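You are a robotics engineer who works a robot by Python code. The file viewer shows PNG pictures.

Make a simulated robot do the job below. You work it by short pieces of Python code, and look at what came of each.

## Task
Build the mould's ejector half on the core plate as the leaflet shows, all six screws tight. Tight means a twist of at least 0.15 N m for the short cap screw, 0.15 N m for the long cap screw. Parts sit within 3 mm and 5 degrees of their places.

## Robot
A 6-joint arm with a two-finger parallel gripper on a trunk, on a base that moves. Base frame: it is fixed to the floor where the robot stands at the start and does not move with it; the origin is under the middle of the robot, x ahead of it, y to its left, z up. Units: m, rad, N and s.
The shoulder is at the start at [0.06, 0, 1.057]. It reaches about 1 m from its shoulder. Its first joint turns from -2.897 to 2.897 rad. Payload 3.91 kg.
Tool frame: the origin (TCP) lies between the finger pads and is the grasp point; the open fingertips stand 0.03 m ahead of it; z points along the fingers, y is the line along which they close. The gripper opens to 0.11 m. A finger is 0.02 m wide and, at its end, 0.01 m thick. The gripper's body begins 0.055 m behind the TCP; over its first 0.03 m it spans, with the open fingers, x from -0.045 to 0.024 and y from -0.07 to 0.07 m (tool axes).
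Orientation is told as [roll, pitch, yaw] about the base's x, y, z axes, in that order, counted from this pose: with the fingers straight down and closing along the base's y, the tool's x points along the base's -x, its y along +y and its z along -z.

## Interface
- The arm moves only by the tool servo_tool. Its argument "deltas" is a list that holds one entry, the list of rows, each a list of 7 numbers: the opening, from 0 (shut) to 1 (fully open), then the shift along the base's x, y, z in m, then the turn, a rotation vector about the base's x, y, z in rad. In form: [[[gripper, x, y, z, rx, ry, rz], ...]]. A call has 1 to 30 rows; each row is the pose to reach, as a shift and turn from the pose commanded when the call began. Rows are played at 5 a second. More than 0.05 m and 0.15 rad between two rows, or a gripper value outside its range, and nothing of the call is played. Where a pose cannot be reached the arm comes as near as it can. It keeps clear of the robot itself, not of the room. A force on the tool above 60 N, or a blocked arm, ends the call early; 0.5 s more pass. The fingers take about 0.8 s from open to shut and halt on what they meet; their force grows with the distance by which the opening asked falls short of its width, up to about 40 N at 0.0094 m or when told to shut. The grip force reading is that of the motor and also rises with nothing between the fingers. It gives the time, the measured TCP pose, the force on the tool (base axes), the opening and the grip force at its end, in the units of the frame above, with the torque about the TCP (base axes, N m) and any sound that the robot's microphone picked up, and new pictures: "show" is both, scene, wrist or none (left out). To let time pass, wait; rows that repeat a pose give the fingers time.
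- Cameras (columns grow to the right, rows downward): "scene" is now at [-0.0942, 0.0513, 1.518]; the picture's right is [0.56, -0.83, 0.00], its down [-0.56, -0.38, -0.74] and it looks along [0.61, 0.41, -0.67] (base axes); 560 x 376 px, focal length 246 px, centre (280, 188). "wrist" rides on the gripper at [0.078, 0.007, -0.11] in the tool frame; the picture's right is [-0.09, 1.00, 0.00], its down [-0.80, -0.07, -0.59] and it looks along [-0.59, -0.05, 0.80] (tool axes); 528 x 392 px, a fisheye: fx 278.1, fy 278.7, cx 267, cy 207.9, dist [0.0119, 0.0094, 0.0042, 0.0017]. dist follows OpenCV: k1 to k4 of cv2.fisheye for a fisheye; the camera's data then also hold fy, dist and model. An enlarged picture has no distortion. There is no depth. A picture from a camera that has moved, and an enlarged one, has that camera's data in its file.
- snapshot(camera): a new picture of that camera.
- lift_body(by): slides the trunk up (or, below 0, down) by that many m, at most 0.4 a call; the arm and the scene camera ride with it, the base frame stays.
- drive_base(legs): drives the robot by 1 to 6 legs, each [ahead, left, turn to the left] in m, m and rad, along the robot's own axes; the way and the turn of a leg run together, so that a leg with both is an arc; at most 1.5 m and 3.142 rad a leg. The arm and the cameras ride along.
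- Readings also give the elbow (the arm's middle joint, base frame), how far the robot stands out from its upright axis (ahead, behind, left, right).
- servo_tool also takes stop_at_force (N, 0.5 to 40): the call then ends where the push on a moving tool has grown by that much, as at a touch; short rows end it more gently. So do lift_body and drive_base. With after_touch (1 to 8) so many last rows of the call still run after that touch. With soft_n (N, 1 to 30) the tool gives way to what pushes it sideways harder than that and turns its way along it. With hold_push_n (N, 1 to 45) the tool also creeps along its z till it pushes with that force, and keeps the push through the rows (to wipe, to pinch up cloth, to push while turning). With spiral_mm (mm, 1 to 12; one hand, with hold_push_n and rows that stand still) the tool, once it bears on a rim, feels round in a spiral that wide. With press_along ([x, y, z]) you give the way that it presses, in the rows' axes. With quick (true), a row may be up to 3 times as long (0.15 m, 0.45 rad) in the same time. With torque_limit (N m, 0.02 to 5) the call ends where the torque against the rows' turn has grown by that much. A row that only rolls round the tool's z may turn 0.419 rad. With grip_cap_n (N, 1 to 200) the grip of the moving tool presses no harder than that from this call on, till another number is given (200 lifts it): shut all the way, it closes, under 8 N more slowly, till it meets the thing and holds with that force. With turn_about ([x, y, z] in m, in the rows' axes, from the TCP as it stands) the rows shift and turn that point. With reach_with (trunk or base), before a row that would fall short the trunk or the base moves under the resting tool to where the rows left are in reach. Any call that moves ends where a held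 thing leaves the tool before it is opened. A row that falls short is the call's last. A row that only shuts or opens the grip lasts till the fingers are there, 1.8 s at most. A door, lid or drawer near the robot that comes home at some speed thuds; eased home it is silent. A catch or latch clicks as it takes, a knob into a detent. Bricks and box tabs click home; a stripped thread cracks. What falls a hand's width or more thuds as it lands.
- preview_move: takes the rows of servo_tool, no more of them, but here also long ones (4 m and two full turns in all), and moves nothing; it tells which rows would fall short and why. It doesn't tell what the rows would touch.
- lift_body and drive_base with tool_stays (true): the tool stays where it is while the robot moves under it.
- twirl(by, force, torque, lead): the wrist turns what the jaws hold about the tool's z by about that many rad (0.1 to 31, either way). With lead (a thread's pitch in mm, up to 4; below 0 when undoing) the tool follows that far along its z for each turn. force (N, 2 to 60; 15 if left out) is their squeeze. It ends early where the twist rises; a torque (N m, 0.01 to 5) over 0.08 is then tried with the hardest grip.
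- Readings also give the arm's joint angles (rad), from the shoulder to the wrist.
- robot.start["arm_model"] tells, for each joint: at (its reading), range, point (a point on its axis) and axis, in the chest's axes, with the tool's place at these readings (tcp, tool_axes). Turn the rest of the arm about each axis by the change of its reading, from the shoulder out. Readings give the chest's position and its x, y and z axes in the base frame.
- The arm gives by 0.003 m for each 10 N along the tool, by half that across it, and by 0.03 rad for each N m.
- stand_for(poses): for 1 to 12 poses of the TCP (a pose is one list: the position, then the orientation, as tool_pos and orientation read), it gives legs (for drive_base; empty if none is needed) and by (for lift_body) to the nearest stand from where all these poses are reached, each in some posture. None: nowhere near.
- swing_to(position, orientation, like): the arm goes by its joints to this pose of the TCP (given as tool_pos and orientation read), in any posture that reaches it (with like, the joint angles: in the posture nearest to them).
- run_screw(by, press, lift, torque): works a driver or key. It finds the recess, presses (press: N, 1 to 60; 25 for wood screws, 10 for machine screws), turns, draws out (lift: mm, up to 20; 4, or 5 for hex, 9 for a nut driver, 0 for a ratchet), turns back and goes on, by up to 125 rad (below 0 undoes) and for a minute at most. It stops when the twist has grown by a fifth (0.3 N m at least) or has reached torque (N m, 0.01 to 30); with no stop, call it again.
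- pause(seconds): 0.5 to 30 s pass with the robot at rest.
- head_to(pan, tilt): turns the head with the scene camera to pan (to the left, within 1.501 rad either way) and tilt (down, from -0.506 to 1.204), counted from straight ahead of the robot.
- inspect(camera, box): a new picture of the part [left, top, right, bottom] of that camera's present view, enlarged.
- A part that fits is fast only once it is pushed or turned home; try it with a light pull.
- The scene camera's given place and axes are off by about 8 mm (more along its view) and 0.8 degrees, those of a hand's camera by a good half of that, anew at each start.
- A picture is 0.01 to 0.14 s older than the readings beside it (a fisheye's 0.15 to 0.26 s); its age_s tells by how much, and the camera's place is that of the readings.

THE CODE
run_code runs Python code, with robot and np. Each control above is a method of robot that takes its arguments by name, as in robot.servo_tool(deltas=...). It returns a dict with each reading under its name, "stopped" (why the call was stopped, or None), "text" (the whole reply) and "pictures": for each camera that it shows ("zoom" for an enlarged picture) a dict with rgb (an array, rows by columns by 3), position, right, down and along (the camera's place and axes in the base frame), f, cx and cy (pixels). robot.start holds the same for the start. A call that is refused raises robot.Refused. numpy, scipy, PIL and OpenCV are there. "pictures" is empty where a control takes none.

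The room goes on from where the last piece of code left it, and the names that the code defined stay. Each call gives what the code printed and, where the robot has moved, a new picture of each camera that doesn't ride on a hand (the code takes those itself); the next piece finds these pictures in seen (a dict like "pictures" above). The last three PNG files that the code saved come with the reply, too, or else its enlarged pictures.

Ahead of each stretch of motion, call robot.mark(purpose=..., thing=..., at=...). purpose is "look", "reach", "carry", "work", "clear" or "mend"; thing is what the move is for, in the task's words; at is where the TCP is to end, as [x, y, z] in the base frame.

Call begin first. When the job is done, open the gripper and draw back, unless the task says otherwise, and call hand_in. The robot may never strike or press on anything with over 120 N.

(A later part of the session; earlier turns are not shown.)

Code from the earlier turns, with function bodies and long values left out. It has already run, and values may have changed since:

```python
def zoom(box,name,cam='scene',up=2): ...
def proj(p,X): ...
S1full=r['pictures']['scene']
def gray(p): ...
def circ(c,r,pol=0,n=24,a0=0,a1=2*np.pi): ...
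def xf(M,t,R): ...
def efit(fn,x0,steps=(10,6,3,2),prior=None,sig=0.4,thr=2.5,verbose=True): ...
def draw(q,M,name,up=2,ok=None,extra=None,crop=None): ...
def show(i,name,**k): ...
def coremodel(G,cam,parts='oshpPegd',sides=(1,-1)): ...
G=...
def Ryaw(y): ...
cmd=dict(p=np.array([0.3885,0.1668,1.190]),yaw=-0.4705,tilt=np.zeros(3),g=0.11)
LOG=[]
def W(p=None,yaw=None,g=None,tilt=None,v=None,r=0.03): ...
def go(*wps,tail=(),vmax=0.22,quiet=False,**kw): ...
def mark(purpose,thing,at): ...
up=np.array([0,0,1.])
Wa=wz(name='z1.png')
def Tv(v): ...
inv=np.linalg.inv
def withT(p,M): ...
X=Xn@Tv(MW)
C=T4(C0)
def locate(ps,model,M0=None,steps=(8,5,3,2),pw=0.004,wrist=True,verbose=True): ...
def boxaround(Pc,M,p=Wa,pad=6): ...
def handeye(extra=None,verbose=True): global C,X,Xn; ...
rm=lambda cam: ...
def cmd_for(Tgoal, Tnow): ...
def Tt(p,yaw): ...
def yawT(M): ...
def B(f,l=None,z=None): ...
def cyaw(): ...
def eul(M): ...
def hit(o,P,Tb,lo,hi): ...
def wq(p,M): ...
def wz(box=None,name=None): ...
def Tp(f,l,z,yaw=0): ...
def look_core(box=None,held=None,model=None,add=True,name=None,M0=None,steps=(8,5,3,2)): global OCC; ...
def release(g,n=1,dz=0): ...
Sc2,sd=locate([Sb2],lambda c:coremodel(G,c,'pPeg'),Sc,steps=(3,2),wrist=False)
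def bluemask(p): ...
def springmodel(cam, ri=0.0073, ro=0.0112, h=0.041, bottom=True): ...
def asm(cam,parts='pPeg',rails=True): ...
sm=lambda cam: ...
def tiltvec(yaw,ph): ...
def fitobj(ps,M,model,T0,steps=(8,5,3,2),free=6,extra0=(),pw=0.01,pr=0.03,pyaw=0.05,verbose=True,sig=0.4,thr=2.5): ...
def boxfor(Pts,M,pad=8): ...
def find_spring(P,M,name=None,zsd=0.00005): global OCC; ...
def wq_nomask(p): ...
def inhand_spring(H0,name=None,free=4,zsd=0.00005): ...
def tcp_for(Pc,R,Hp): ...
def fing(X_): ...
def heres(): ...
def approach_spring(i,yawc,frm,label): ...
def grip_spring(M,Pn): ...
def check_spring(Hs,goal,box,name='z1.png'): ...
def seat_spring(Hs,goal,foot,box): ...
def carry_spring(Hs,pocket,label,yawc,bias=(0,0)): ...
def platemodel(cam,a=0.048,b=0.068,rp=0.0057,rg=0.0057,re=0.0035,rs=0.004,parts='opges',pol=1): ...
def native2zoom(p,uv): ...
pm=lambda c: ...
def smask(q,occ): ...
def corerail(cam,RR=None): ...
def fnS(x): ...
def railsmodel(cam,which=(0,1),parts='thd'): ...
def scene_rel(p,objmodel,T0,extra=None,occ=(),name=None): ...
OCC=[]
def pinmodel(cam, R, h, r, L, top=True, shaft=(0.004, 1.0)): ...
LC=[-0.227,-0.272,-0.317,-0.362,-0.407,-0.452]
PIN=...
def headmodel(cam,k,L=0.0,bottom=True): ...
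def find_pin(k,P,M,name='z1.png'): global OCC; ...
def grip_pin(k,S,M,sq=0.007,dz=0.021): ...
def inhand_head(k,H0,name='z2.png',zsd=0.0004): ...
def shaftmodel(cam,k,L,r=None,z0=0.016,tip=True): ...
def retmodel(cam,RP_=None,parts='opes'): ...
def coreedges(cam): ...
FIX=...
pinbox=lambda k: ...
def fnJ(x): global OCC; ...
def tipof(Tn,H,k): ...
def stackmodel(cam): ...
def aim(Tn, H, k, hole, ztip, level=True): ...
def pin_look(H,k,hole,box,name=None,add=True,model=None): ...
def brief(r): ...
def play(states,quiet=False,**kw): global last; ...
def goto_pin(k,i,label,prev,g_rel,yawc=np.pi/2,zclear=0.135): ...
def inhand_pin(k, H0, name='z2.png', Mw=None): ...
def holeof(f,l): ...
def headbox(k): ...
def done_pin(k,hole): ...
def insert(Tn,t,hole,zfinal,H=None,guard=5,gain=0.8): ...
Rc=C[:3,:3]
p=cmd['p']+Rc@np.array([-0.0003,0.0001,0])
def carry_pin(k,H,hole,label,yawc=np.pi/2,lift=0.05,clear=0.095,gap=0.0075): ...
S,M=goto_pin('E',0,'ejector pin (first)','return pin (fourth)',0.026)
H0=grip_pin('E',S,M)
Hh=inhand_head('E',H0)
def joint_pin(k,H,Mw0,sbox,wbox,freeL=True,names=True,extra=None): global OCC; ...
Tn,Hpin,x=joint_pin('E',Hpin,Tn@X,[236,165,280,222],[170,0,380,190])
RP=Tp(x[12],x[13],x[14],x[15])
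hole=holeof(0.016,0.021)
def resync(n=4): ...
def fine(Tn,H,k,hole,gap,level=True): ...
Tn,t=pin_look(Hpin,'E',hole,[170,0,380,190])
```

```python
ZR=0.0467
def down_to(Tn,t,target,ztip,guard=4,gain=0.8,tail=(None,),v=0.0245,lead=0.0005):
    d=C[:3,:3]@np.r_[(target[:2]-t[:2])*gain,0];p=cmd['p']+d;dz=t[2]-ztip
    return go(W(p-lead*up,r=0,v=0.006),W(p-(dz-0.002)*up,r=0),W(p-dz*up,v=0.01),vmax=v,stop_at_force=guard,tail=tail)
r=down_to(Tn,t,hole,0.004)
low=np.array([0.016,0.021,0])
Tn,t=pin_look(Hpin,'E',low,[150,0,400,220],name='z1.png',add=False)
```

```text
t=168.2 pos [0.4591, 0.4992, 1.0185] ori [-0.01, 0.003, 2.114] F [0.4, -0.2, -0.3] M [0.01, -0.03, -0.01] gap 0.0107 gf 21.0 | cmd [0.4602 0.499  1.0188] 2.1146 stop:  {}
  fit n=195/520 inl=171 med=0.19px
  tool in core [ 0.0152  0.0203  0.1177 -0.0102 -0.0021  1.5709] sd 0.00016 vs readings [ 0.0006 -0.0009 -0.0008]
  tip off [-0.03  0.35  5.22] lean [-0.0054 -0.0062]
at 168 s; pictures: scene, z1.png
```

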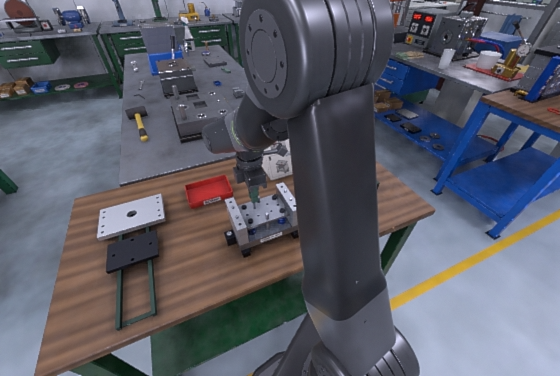

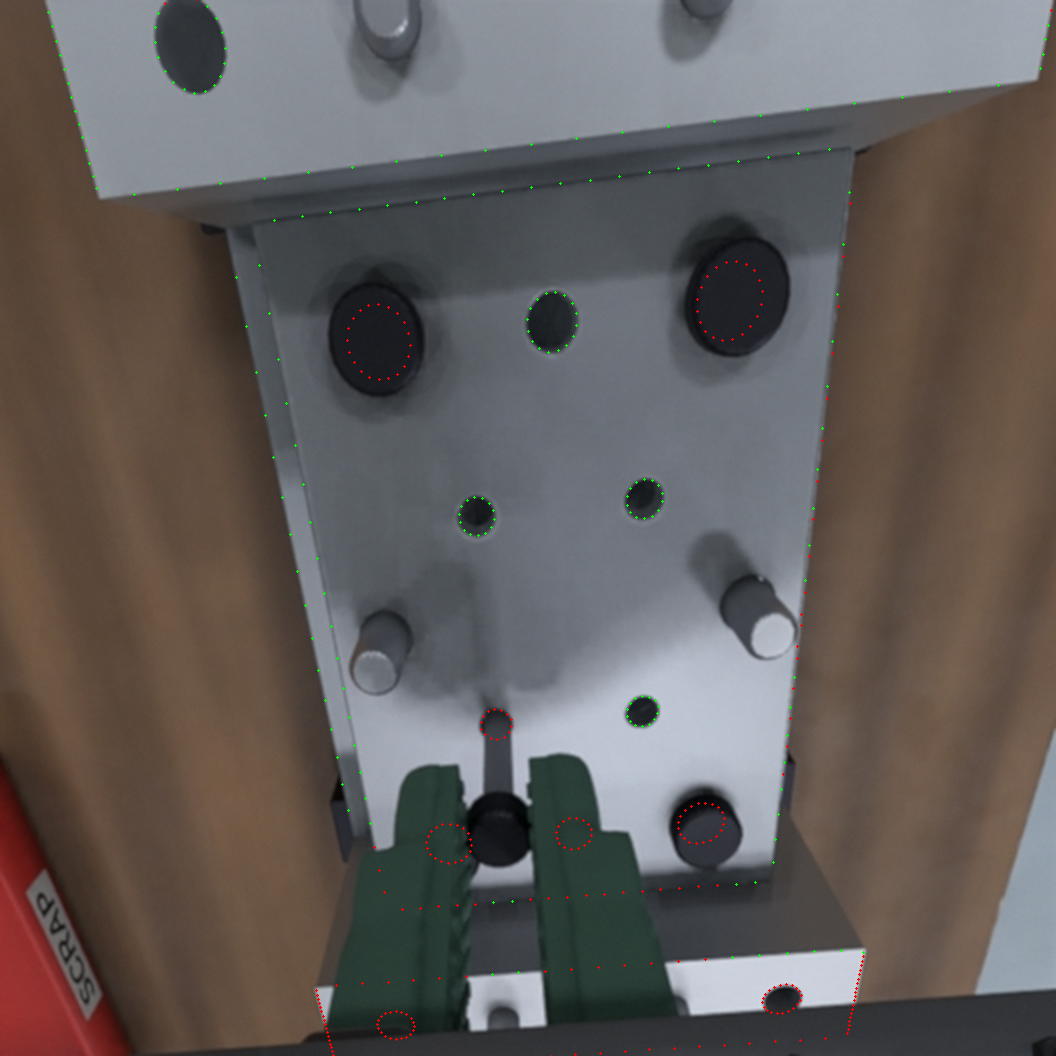

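```python
def home(Tn,t,low,H,guard=6):
    Rc=C[:3,:3];d=Rc@np.r_[(low-t)[:2]*0.6,0];dz=Tn[2,3]-(ZR+0.033)-0.001;p=cmd['p']+d
    d2=Rc@np.r_[(low-(Tn@H)[:3,3])[:2]*0.4,0];p2=cmd['p']+0.5*(d+d2)
    return go(W(p-0.001*up,r=0),W(p-0.009*up,r=0),W(p2-dz*up),vmax=0.0245,stop_at_force=guard)
def fetch_E(i,fl,label,prev):
    S,M=goto_pin('E',i,label,prev,0.019)
    assert np.linalg.norm(S[:2,3]-[0.02,LC[i]])<0.003
    H0=grip_pin('E',S,M);Hh=inhand_head('E',H0,name=None)
    hole=holeof(*fl);carry_pin('E',Hh,hole,label,gap=0.007)
    H=inhand_pin('E',Hh);box=[170,0,385,200] if fl[0]>0 else [135,0,350,200]
    Tn,t=pin_look(H,'E',hole,box,name='z1.png');return H,hole,Tn,t,box
r=home(Tn,t,low,Hpin);assert done_pin('E',hole)
fl=(-0.016,0.021);Hpin,hole,Tn,t,box=fetch_E(1,fl,'ejector pin (second)','ejector pin (first)')
```

```text
t=170.2 pos [0.4606, 0.5001, 0.9799] ori [-0.008, 0.003, 2.114] F [-1.4, -1.0, -0.5] M [-0.05, 0.02, 0.03] gap 0.0107 gf 21.6 | cmd [0.4603 0.4991 0.9818] 2.1146 stop:  {}
  tool z over plate 0.0328
t=174.7 pos [0.6149, 0.2543, 0.996] ori [-0.001, 0.005, 2.115] F [-0.6, 0.4, 0.3] M [0.02, 0.01, -0.01] gap 0.0277 gf 0.1 | cmd [0.6153 0.2524 0.9973] 2.1146 stop:  {}
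  fit n=57/58 inl=47 med=0.32px
  pin [ 0.0196 -0.2728  0.0489 -0.0011 -0.0007  0.    ] vs expected [-0.0004 -0.0008  0.    ]
t=177.0 pos [0.6147, 0.2503, 0.9708] ori [0.002, 0.005, 2.112] F [0.3, 0.2, 0.6] M [-0.01, 0.01, -0.02] gap 0.0109 gf 20.7 | cmd [0.6162 0.2494 0.9712] 2.1146 stop:  {'mean force': [-0.01, -0.2, 0.29]}
  fit n=17/18 inl=10 med=0.44px
  head in tool [-0.0014  0.      0.0218] from [-0.     -0.0001  0.0219]
t=181.1 pos [0.4337, 0.4857, 1.0671] ori [0.001, 0.003, 2.112] F [0.7, -0.3, -1.5] M [0.0, -0.01, -0.03] gap 0.0109 gf 20.4 | cmd [0.4336 0.4831 1.0687] 2.1146 stop:  {}
  fit n=56/58 inl=53 med=0.16px
  in hand: head [-0.0014  0.      0.0218] lean [0.0032 0.0093]
  fit n=237/520 inl=216 med=0.18px
  tool in core [-0.0156  0.0215  0.1661  0.0003  0.0005  1.571 ] sd 0.00016 vs readings [-0.0007 -0.     -0.0011]
  tip off [1.38 2.22 4.79] lean [-0.009  -0.0027]
at 181 s; pictures: scene, z2.png, z1.png
```

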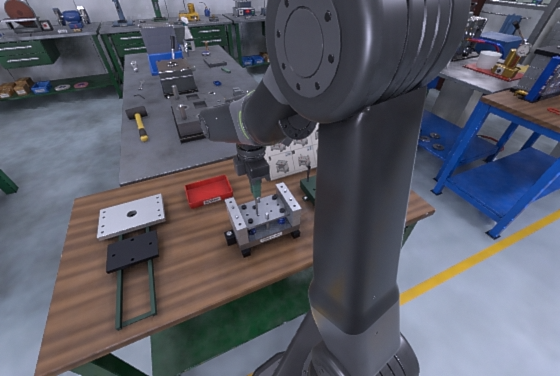

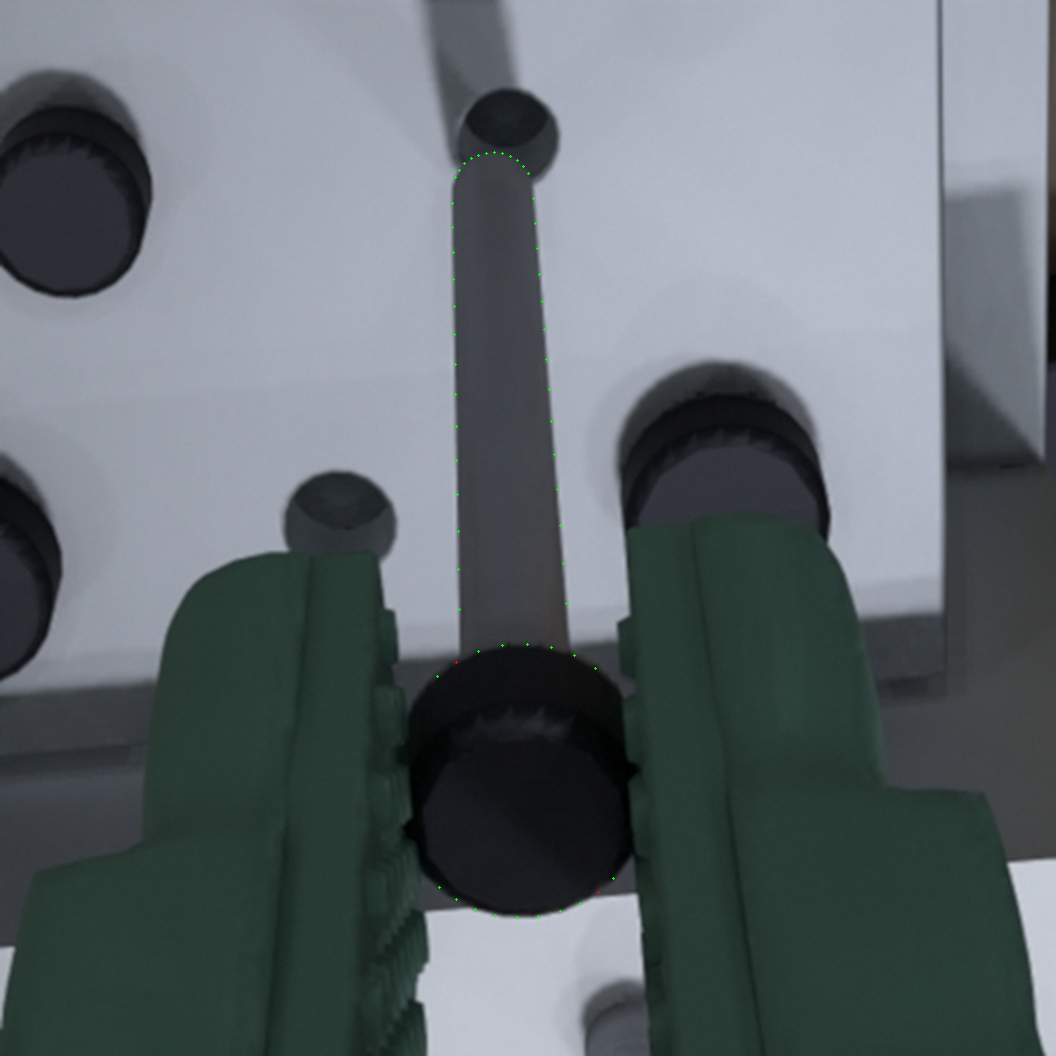

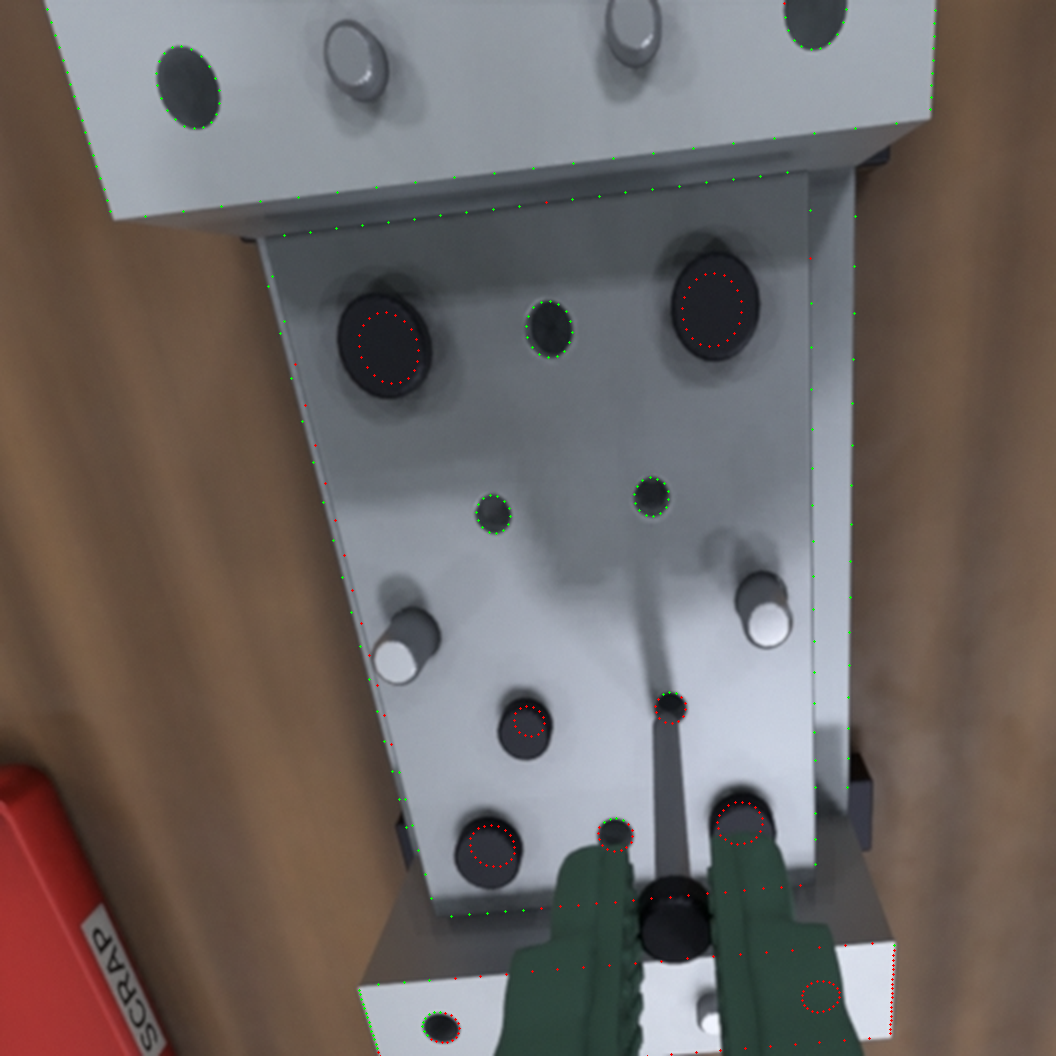

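```python
def joint_fix(k,H,Mw0,wbox,stack=None,sstack=None,name='z3.png'):
    global OCC
    Wbig=wz(wbox);cam=(inv(H)@X)[:3,3];d=PIN[k]
    Wtip=wq_nomask(wz(boxfor(xf(np.vstack([shaftmodel(cam,k,d['L']),headmodel(cam,k)]),H[:3,3],H[:3,:3]),X,12)))
    P0_=Mw0@inv(X)@H;uv=proj(withT(S1full,Sc2),np.array([P0_[:3,3],(P0_@[0,0,-d['L']-0.02,1])[:3]]));c_=uv.mean(0);hh=max(abs(uv[1,1]-uv[0,1])/2+6,20)
    St=zoom([c_[0]-hh,c_[1]-hh,c_[0]+hh,c_[1]+hh],'t.png');Sm_=zoom([218,166,308,246],'t.png');gray(St);gray(Sm_)
    stack=stack or stackmodel;sstack=sstack or (lambda c:np.vstack([retmodel(c),railsmodel(c,parts='thv'),coreedges(0),coremodel(G,c,'g')]))
    def fn(x):
        global OCC
        Mw=Mw0@Tv(x[:6]);Ms=Sc2@Tv(x[6:12]);Pn=Mw@inv(X)@H@Tv(np.r_[x[12:17],0])
        OCC=FIX+[(Pn,)+pinbox(k)];q1=wq(Wbig,Mw);q2=smask(withT(Sm_,Ms),OCC)
        cw=(inv(Pn)@Mw)[:3,3];cs=(inv(Pn)@Ms)[:3,3];hm=headmodel(cw,k)
        return [(q1,stack(Mw[:3,3])),(q2,sstack(Ms[:3,3])),(withT(Wtip,Mw),xf(np.vstack([shaftmodel(cw,k,d['L']),hm[10:20],hm[24:32]]),Pn[:3,3],Pn[:3,:3])),(smask(withT(St,Ms),FIX),xf(shaftmodel(cs,k,d['L'],z0=0.014),Pn[:3,3],Pn[:3,:3]))]
    x=efit(fn,np.zeros(17),steps=(6,4,3,2),prior=lambda x:np.r_[x[:3]/0.001,x[3:6]/0.003,x[6:9]/0.001,x[9:12]/0.003,x[12:14]/0.001,x[14]/0.0007,x[15:17]/0.02],thr=1.5)
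    if name:show(3,name)
    Mw=Mw0@Tv(x[:6]);Hn=H@Tv(np.r_[x[12:17],0]);print('  dH',x[12:17],'scene pts',efit.A[3][2].sum())
    return Mw@inv(X),Hn
def put_E(H,hole,fl,Tn,box):
    Tn,H=joint_fix('E',H,Tn@X,box);t=tipof(Tn,H,'E');print('  tip off',((t-hole)*1e3).round(2),(Tn@H)[:2,2])
    if np.linalg.norm((t-hole)[:2])>0.0009 or np.linalg.norm((Tn@H)[:2,2])>0.007:
        fine(Tn,H,'E',hole,0.0035);Tn,t=pin_look(H,'E',hole,box)
        assert np.linalg.norm((t-hole)[:2])<0.0013
    r=down_to(Tn,t,hole,0.004)
    assert not r['stopped']
    low=np.array([fl[0],fl[1],0]);b=[box[0]-20,0,box[2]+25,230]
    Tn,t=pin_look(H,'E',low,b,add=False)
    assert np.linalg.norm((t-low)[:2])<0.0011
    r=home(Tn,t,low,H);assert done_pin('E',hole)
put_E(Hpin,hole,fl,Tn,box)
```

```text
fit n=774/1274 inl=724 med=0.19px
  dH [-0.     -0.0007  0.0011  0.0038 -0.0002] scene pts 36
  tip off [1.4  1.86 5.87] [-0.0085 -0.0058]
t=181.8 pos [0.4338, 0.4843, 1.0657] ori [0.005, 0.01, 2.114] F [0.5, 0.2, 0.1] M [-0.02, -0.02, 0.0] gap 0.0109 gf 21.1 | cmd [0.4339 0.4819 1.0664] 2.1146 stop:  {'mean force': [0.36, -0.43, -0.1]}
  fit n=229/520 inl=205 med=0.16px
  tool in core [-0.0157  0.0196  0.1643  0.0051  0.0087  1.5704] sd 0.00016 vs readings [-0.0005 -0.0013 -0.0012]
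  tip off [ 0.65 -1.03  4.07] lean [-0.0043  0.0017]
t=185.6 pos [0.4338, 0.4854, 1.0188] ori [0.009, 0.011, 2.115] F [0.9, -1.4, -0.1] M [-0.05, -0.01, 0.02] gap 0.0109 gf 21.5 | cmd [0.433  0.4823 1.0196] 2.1146 stop:  {}
  fit n=197/520 inl=184 med=0.14px
  tool in core [-0.0151  0.0204  0.1182  0.0107  0.0048  1.5702] sd 0.00018 vs readings [ 0.0004 -0.0017 -0.0004]
  tip off [0.48 0.17 4.65] lean [ 0.0013 -0.0022]
t=187.7 pos [0.433, 0.4839, 0.98] ori [0.009, 0.012, 2.114] F [0.8, -2.3, 1.4] M [-0.06, -0.02, 0.01] gap 0.0109 gf 20.7 | cmd [0.4328 0.4822 0.9821] 2.1146 stop:  {}
  tool z over plate 0.0329
at 188 s; pictures: scene, t.png, z3.png
```

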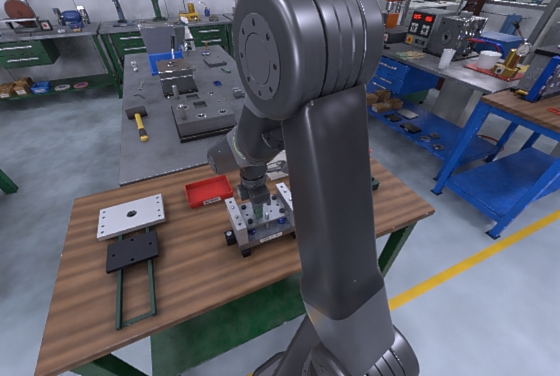

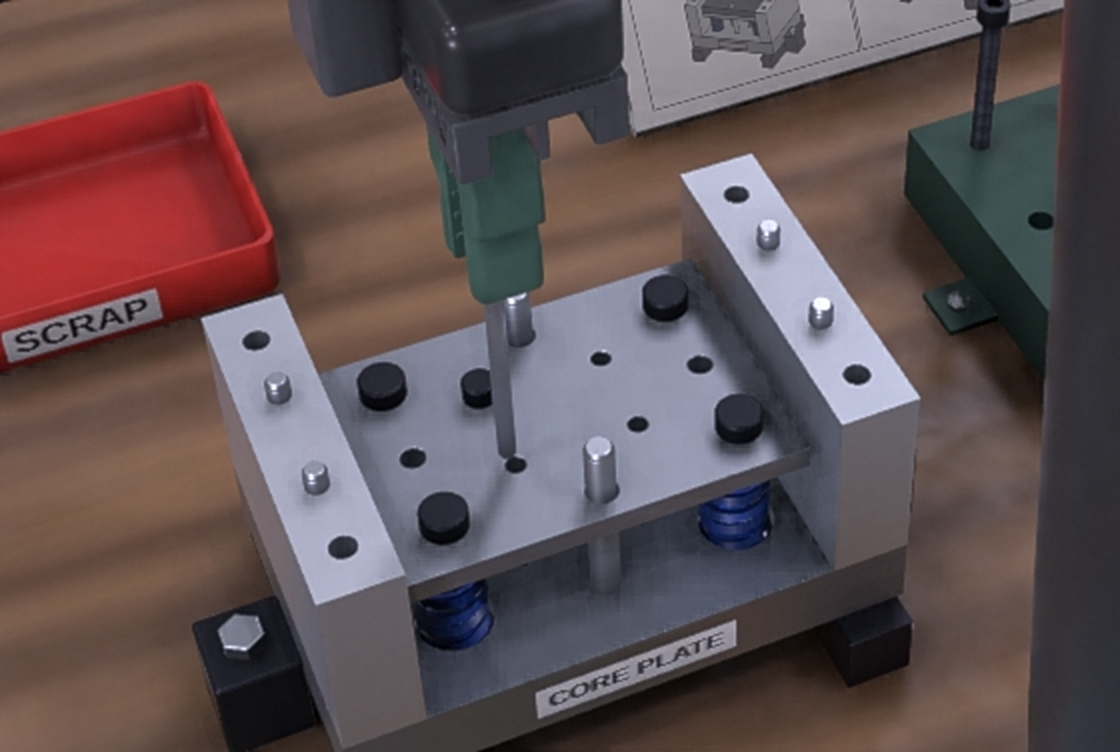

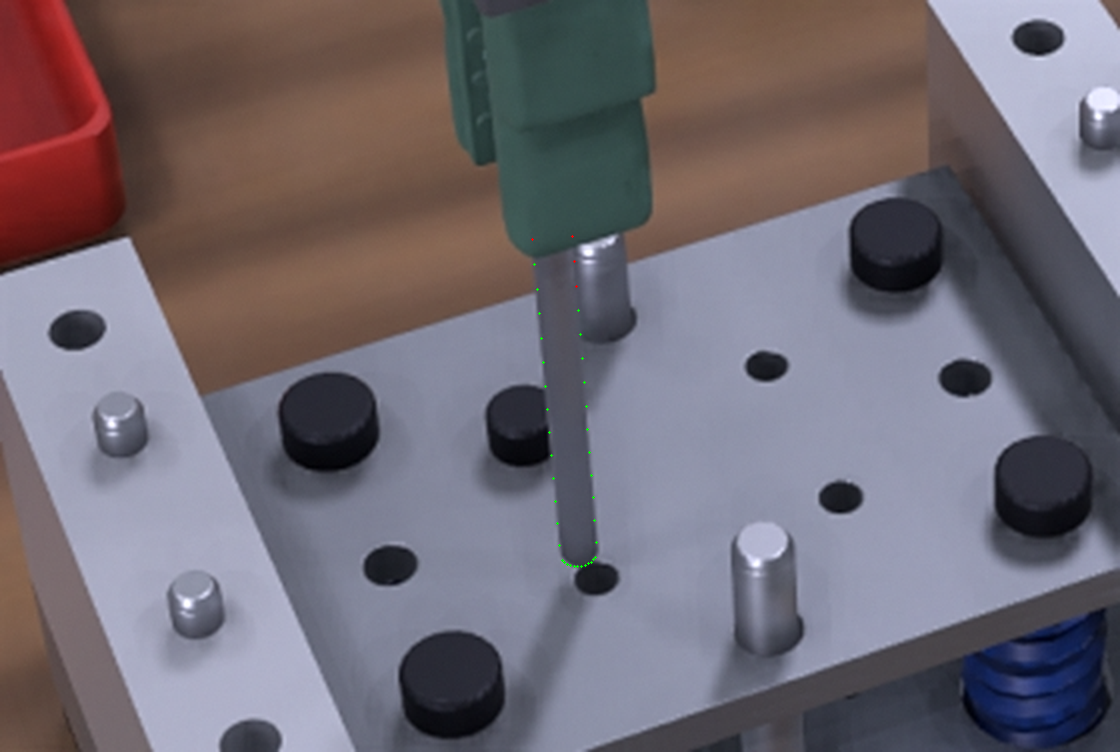

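```python
resync(6)
fl=(0.016,-0.021);Hpin,hole,Tn,t,box=fetch_E(2,fl,'ejector pin (third)','ejector pin (second)')
put_E(Hpin,hole,fl,Tn,box)
```

```text
resync [-0.0002  0.0021  0.    ]
t=193.2 pos [0.6388, 0.2128, 0.9954] ori [0.0, 0.009, 2.115] F [0.4, -0.1, -1.2] M [0.01, 0.0, 0.02] gap 0.0278 gf 0.1 | cmd [0.6386 0.2139 0.9973] 2.1146 stop:  {}
  fit n=58/58 inl=47 med=0.24px
  pin [ 0.0195 -0.3175  0.049   0.0023 -0.0006 -0.    ] vs expected [-0.0005 -0.0005  0.0001]
t=195.2 pos [0.6391, 0.2119, 0.9717] ori [-0.001, 0.002, 2.114] F [-0.6, 0.3, 3.3] M [0.0, 0.05, 0.0] gap 0.0108 gf 20.6 | cmd [0.6383 0.2141 0.9728] 2.1146 stop:  {'mean force': [-0.16, 0.27, 2.37]}
  fit n=18/18 inl=8 med=0.91px
  head in tool [-0.0004  0.      0.0228] from [-0.0012  0.0007  0.0227]
t=198.9 pos [0.4824, 0.4643, 1.069] ori [-0.006, 0.005, 2.111] F [-0.4, 0.5, 0.4] M [-0.02, 0.01, 0.01] gap 0.0108 gf 21.3 | cmd [0.4823 0.4647 1.0697] 2.1146 stop:  {}
  fit n=48/58 inl=38 med=0.34px
  in hand: head [-0.0004 -0.      0.0228] lean [-0.0232 -0.0013]
  fit n=210/520 inl=190 med=0.14px
  tool in core [ 0.0156 -0.0205  0.1678 -0.0055  0.0086  1.5701] sd 0.00026 vs readings [ 0.0004  0.0011 -0.0005]
  tip off [ 0.27 -2.21  5.61] lean [-0.0041  0.0318]
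  fit n=751/1274 inl=668 med=0.17px
  dH [ 0.      0.0002 -0.0003  0.0204 -0.0015] scene pts 39
  tip off [ 0.39 -0.05  5.52] [-0.006  0.006]
t=199.6 pos [0.4837, 0.462, 1.0666] ori [0.002, 0.001, 2.112] F [0.2, 0.4, 0.2] M [-0.01, 0.0, -0.02] gap 0.0108 gf 21.0 | cmd [0.4829 0.4643 1.0677] 2.1146 stop:  {'mean force': [0.03, 0.27, -0.6]}
  fit n=209/520 inl=190 med=0.16px
  tool in core [ 0.016  -0.0223  0.1653  0.0045  0.0057  1.5701] sd 0.00025 vs readings [ 0.0005  0.0018 -0.0014]
  tip off [-0.33 -1.6   2.65] lean [0.0043 0.0085]
Traceback (most recent call last):
  File "code78", line 4, in <module>
    put_E(Hpin,hole,fl,Tn,box)
    ~~~~~^^^^^^^^^^^^^^^^^^^^^
  File "code77", line 23, in put_E
    assert np.linalg.norm((t-hole)[:2])<0.0013
           ^^^^^^^^^^^^^^^^^^^^^^^^^^^^^^^^^^^
AssertionError
at 200 s; pictures: scene, z1.png, t.png, z3.png
```

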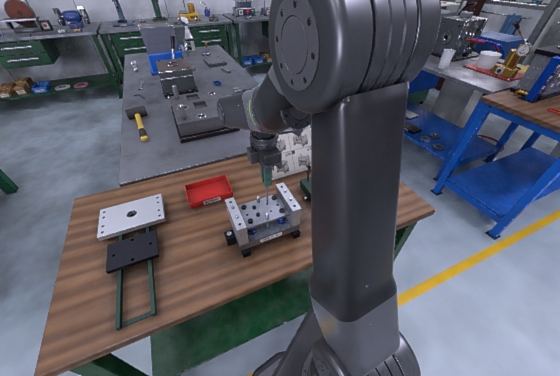

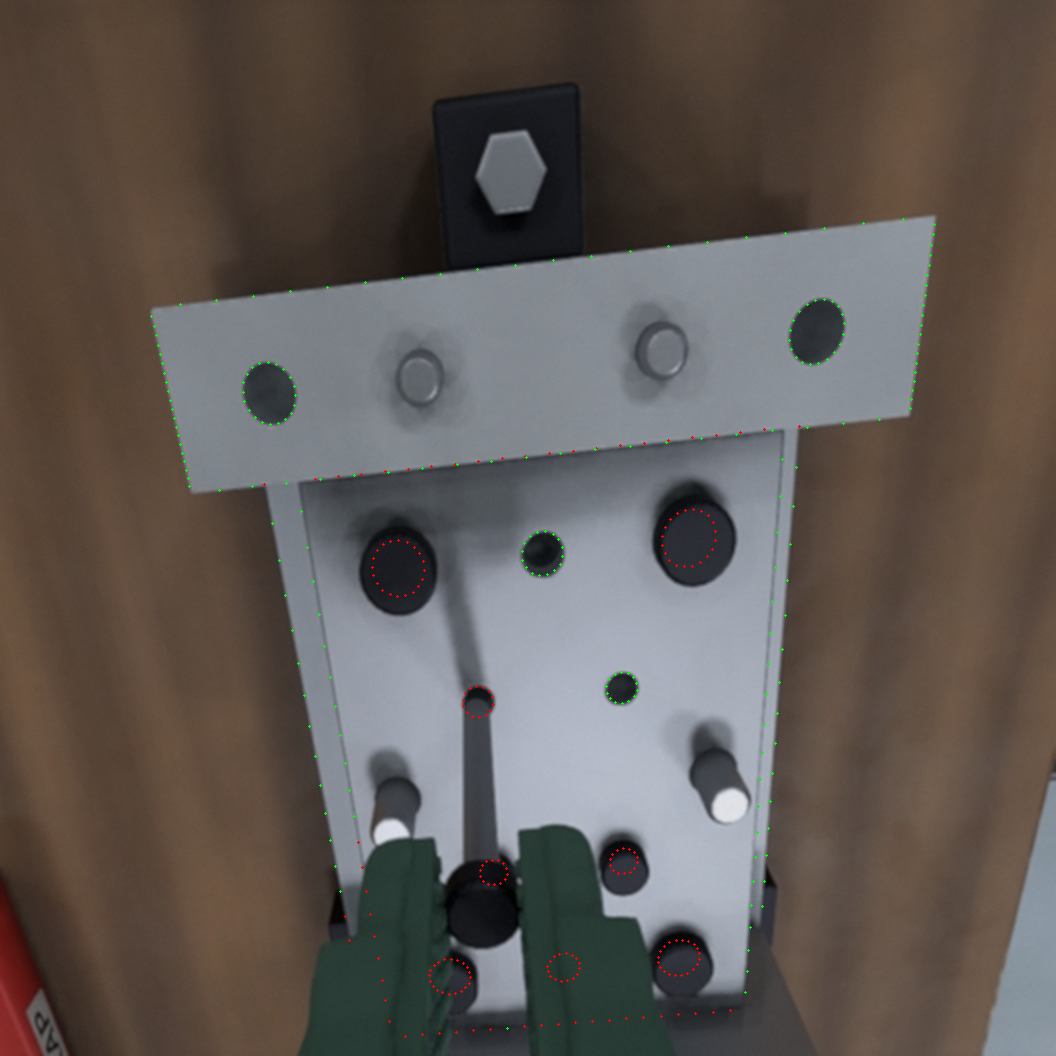

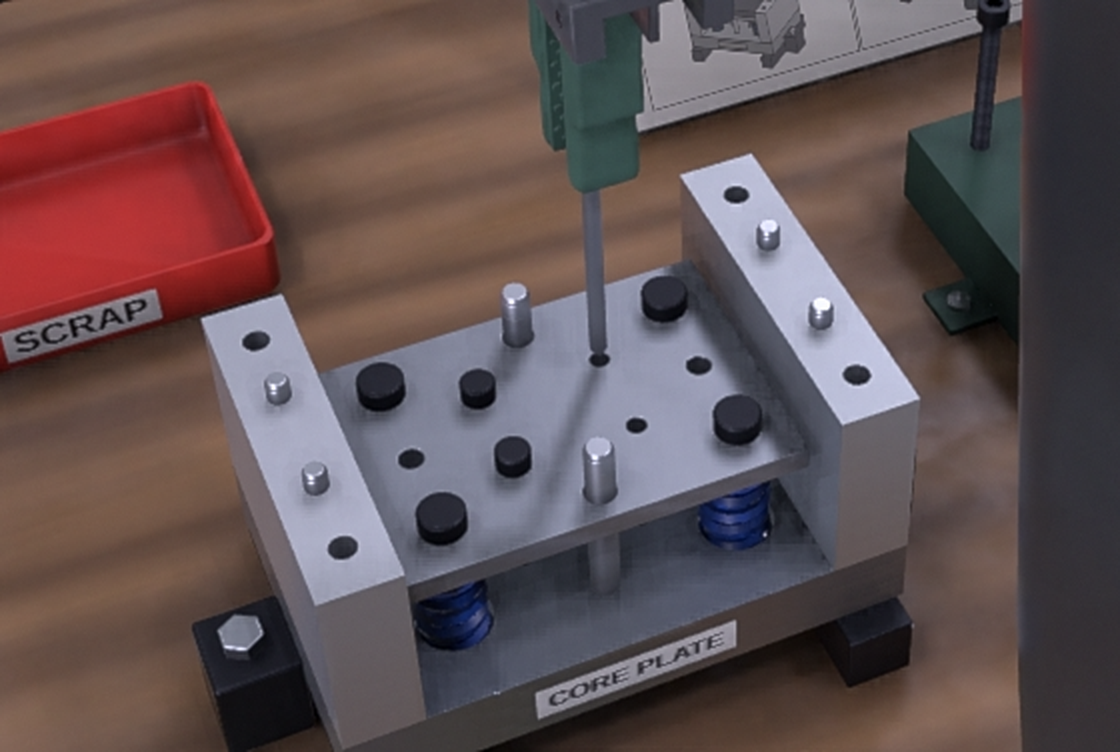

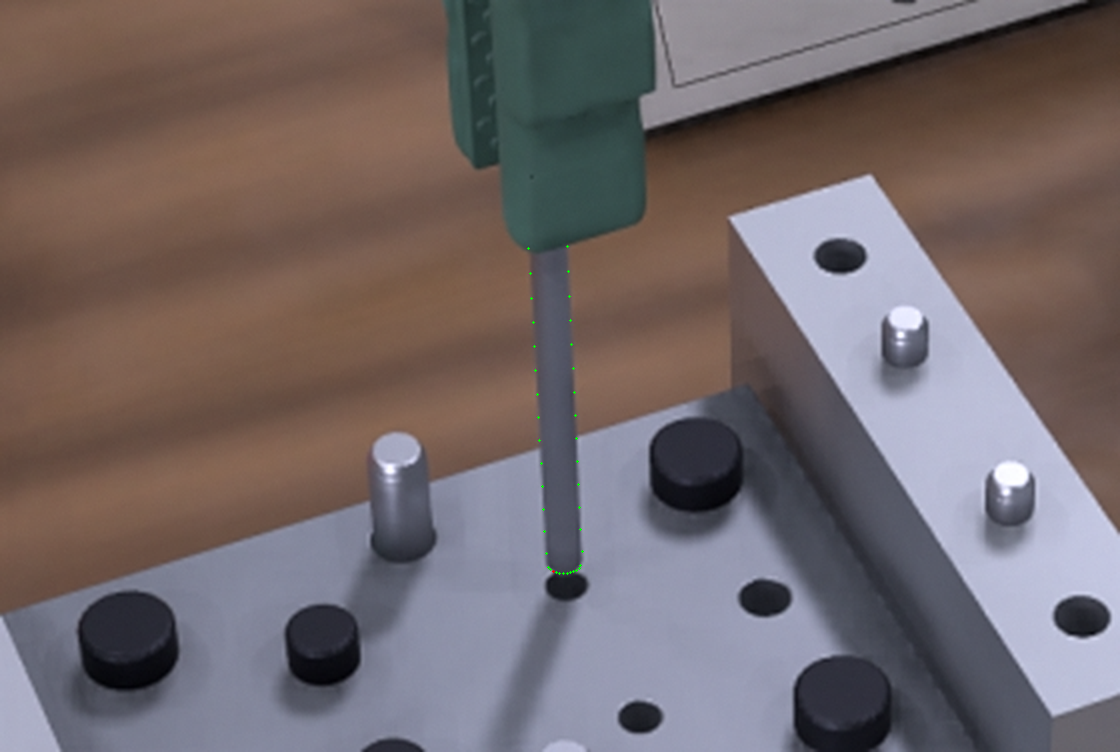

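```python
H1=Hpin@Tv(np.array([0,0.0002,-0.0003,0.0204,-0.0015,0]))
Tn,t=pin_look(H1,'E',hole,box,add=False)
Tn,H1=joint_fix('E',H1,Tn@X,box);t=tipof(Tn,H1,'E');print((t-hole)*1e3,(Tn@H1)[:2,2],(t-(RP@[fl[0],fl[1],0,1])[:3])*1e3)
Wt=wz([248,95,285,135]);P_=Tn@H1
draw(withT(Wt,Tn@X),circ((RP@[fl[0],fl[1],0,1])[:3],0.0034,n=30),'z2.png',extra=xf(shaftmodel((inv(P_)@Tn@X)[:3,3],'E',PIN['E']['L']),P_[:3,3],P_[:3,:3]))
```

```text
fit n=209/520 inl=188 med=0.16px
  tool in core [ 0.0161 -0.0223  0.1653  0.0047  0.0053  1.5702] sd 0.00025 vs readings [ 0.0005  0.0017 -0.0014]
  tip off [-0.35 -1.57  2.72] lean [0.0046 0.0081]
  fit n=752/1274 inl=682 med=0.17px
  dH [-0.0001 -0.      0.0001 -0.0005 -0.0003] scene pts 39
[-0.3536 -1.5263  3.1633] [0.0043 0.0039] [-0.278  -1.4689  3.1047]
at 200 s; pictures: t.png, z3.png, z2.png
```

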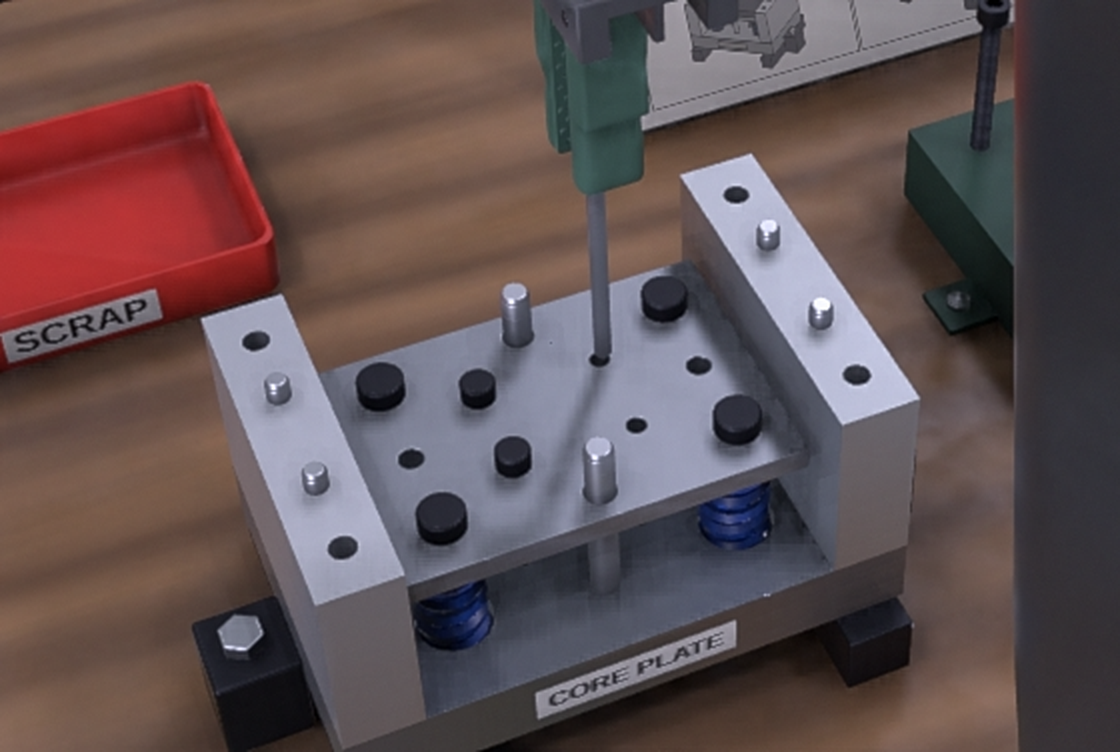

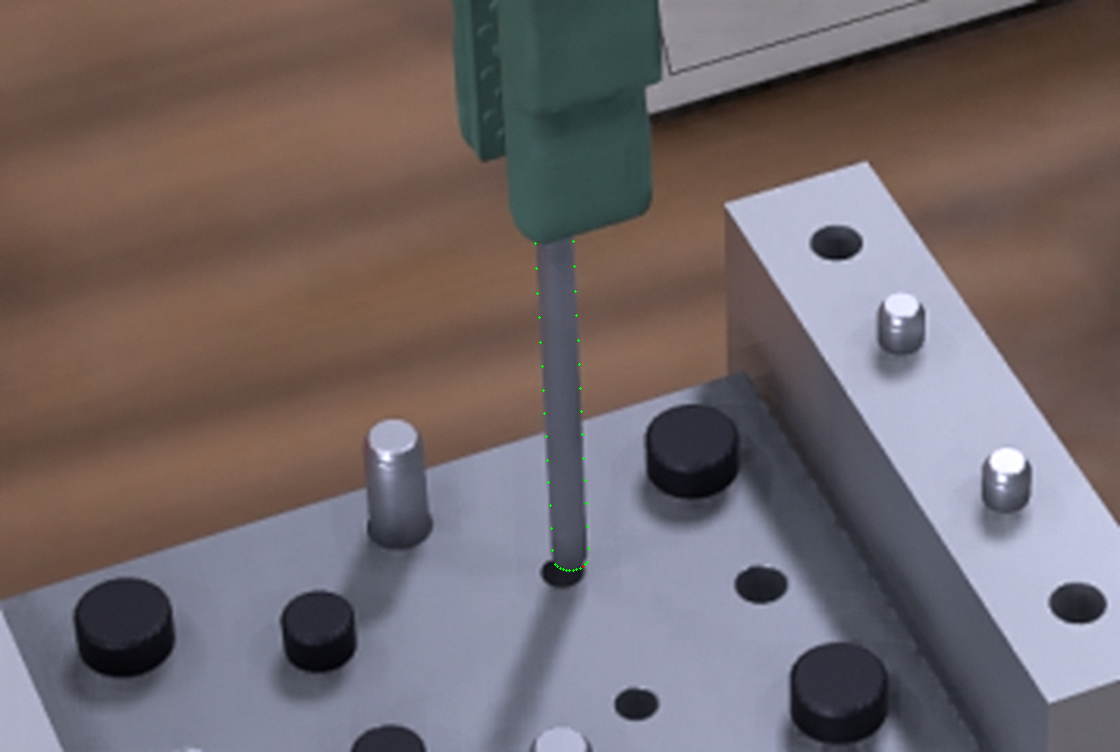

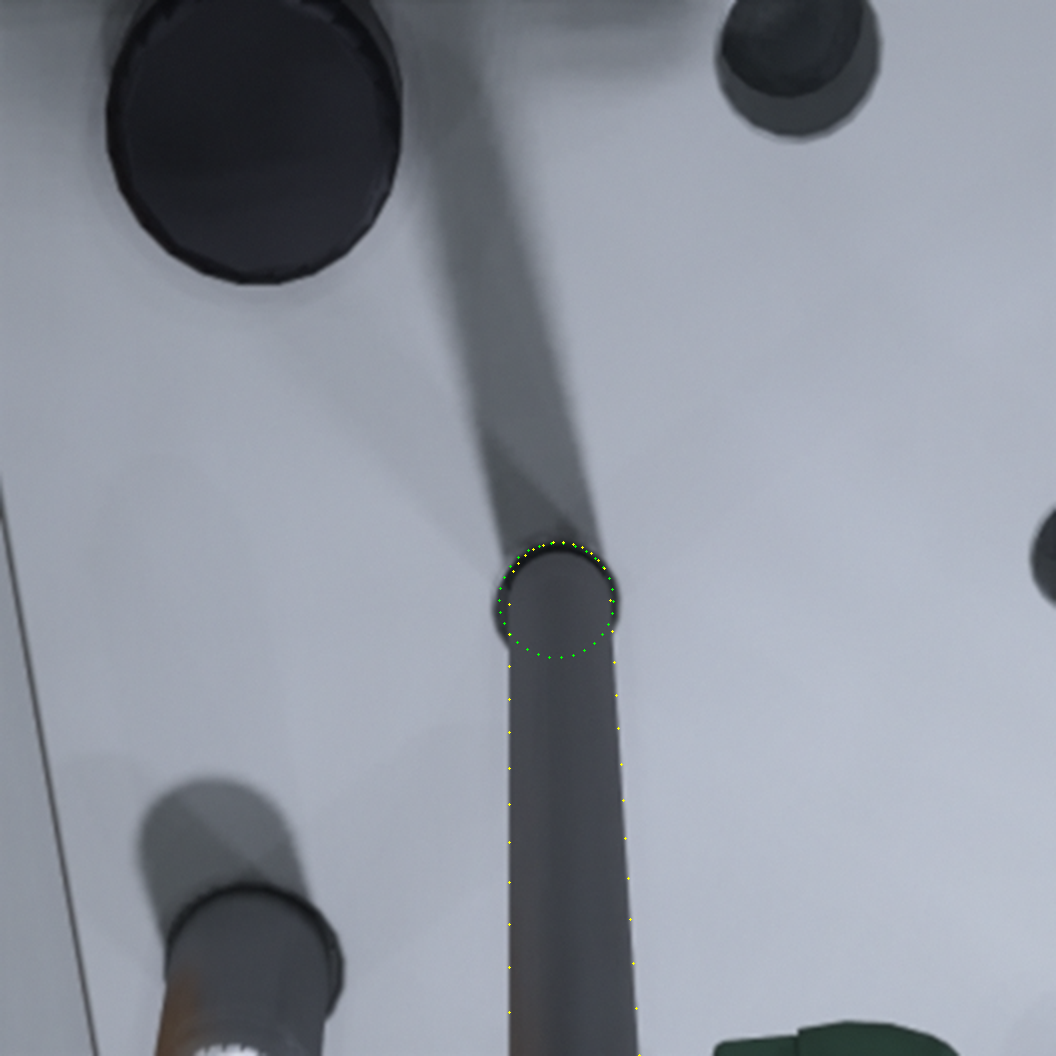

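```python
H1=H1@Tv(np.array([0,0,0,0.004,0,0]));t=tipof(Tn,H1,'E');print((t-hole)*1e3)
r=down_to(Tn,t,hole,0.004,gain=0.9)
assert not r['stopped']
low=np.array([fl[0],fl[1],0]);b=[box[0]-20,0,box[2]+25,230]
Tn,t=pin_look(H1,'E',low,b,add=False)
assert np.linalg.norm((t-low)[:2])<0.0011
r=home(Tn,t,low,H1);assert done_pin('E',hole)
```

```text
[-0.3536 -1.1552  3.1626]
t=202.4 pos [0.4826, 0.4654, 1.0213] ori [0.002, 0.001, 2.112] F [-0.2, 0.8, 0.1] M [0.01, -0.02, 0.01] gap 0.0108 gf 21.0 | cmd [0.4826 0.4653 1.0218] 2.1146 stop:  {}
  fit n=185/520 inl=168 med=0.11px
  tool in core [ 0.0161 -0.0214  0.1202  0.0029  0.0059  1.5701] sd 0.0002 vs readings [-0.0007  0.0001 -0.0003]
  tip off [-0.26 -0.48  4.45] lean [0.0025 0.0052]
t=204.6 pos [0.4824, 0.4641, 0.9814] ori [0.0, -0.001, 2.112] F [-0.9, 1.4, -0.7] M [0.05, -0.04, 0.0] gap 0.0108 gf 21.2 | cmd [0.4826 0.4655 0.9823] 2.1146 stop:  {}
  tool z over plate 0.0343
at 205 s; pictures: scene, 407_zoom.png
```

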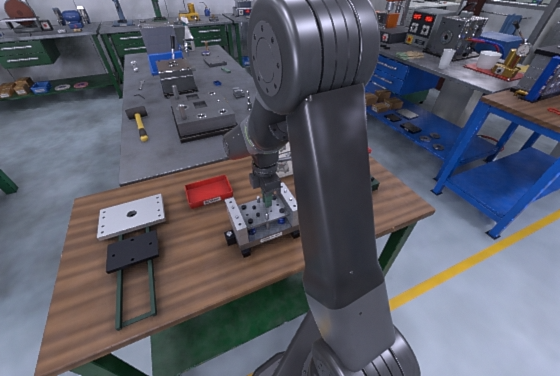

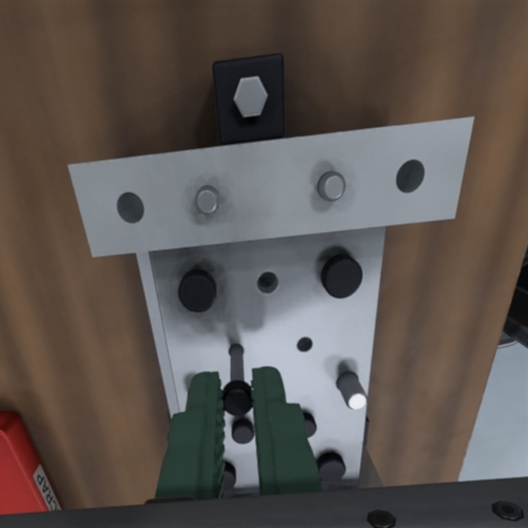

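```python
fl=(-0.016,-0.021);Hpin,hole,Tn,t,box=fetch_E(3,fl,'ejector pin (fourth)','ejector pin (third)')
Tn,Hpin=joint_fix('E',Hpin,Tn@X,box);t=tipof(Tn,Hpin,'E');print((t-hole)*1e3,(Tn@Hpin)[:2,2])
def tipview(Tn,H,k,hc,rh,name='z2.png'):
    P_=Tn@H;M_=Tn@X;uv=proj(withT(Wa,M_),hc);Wt=wz([uv[0]-20,uv[1]-16,uv[0]+20,uv[1]+24])
    draw(withT(Wt,M_),circ(hc,rh,n=30),name,extra=xf(shaftmodel((inv(P_)@M_)[:3,3],k,PIN[k]['L']),P_[:3,3],P_[:3,:3]))
tipview(Tn,Hpin,'E',hole,0.0034)
```

```text
t=208.5 pos [0.6612, 0.1746, 0.9966] ori [0.0, 0.006, 2.113] F [-0.8, 1.2, 0.5] M [0.02, 0.01, 0.04] gap 0.0281 gf 0.0 | cmd [0.6619 0.1754 0.9973] 2.1146 stop:  {}
  fit n=58/58 inl=46 med=0.24px
  pin [ 0.0195 -0.3626  0.0489 -0.0037 -0.0003  0.    ] vs expected [-0.0005 -0.0006  0.    ]
t=210.8 pos [0.6632, 0.1732, 0.9705] ori [-0.002, 0.008, 2.113] F [1.2, 0.0, 1.1] M [0.0, 0.0, 0.04] gap 0.0108 gf 21.2 | cmd [0.6628 0.1748 0.9715] 2.1146 stop:  {'mean force': [0.03, -0.01, 0.21]}
  fit n=18/18 inl=11 med=0.43px
  head in tool [-0.0022 -0.      0.0209] from [-0.0013  0.0007  0.0208]
t=215.1 pos [0.4569, 0.4453, 1.0669] ori [-0.001, 0.006, 2.113] F [0.1, 0.4, -0.4] M [-0.01, -0.01, 0.0] gap 0.0108 gf 21.1 | cmd [0.4558 0.4465 1.0678] 2.1146 stop:  {}
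  fit n=57/58 inl=53 med=0.11px
  in hand: head [-0.0022 -0.      0.0209] lean [ 0.0053 -0.0048]
  fit n=177/520 inl=162 med=0.13px
  tool in core [-0.0166 -0.0226  0.1655  0.0003  0.0049  1.5695] sd 0.00022 vs readings [-0.0009  0.0017 -0.0006]
  tip off [-1.    0.63  5.14] lean [ 0.0051 -0.0004]
  fit n=690/1274 inl=623 med=0.18px
  dH [-0.0001 -0.0019  0.003   0.0096 -0.0007] scene pts 29
[-1.1039 -0.3821  8.1113] [ 0.0039 -0.0096]
at 215 s; pictures: scene, t.png, z3.png, z2.png
```

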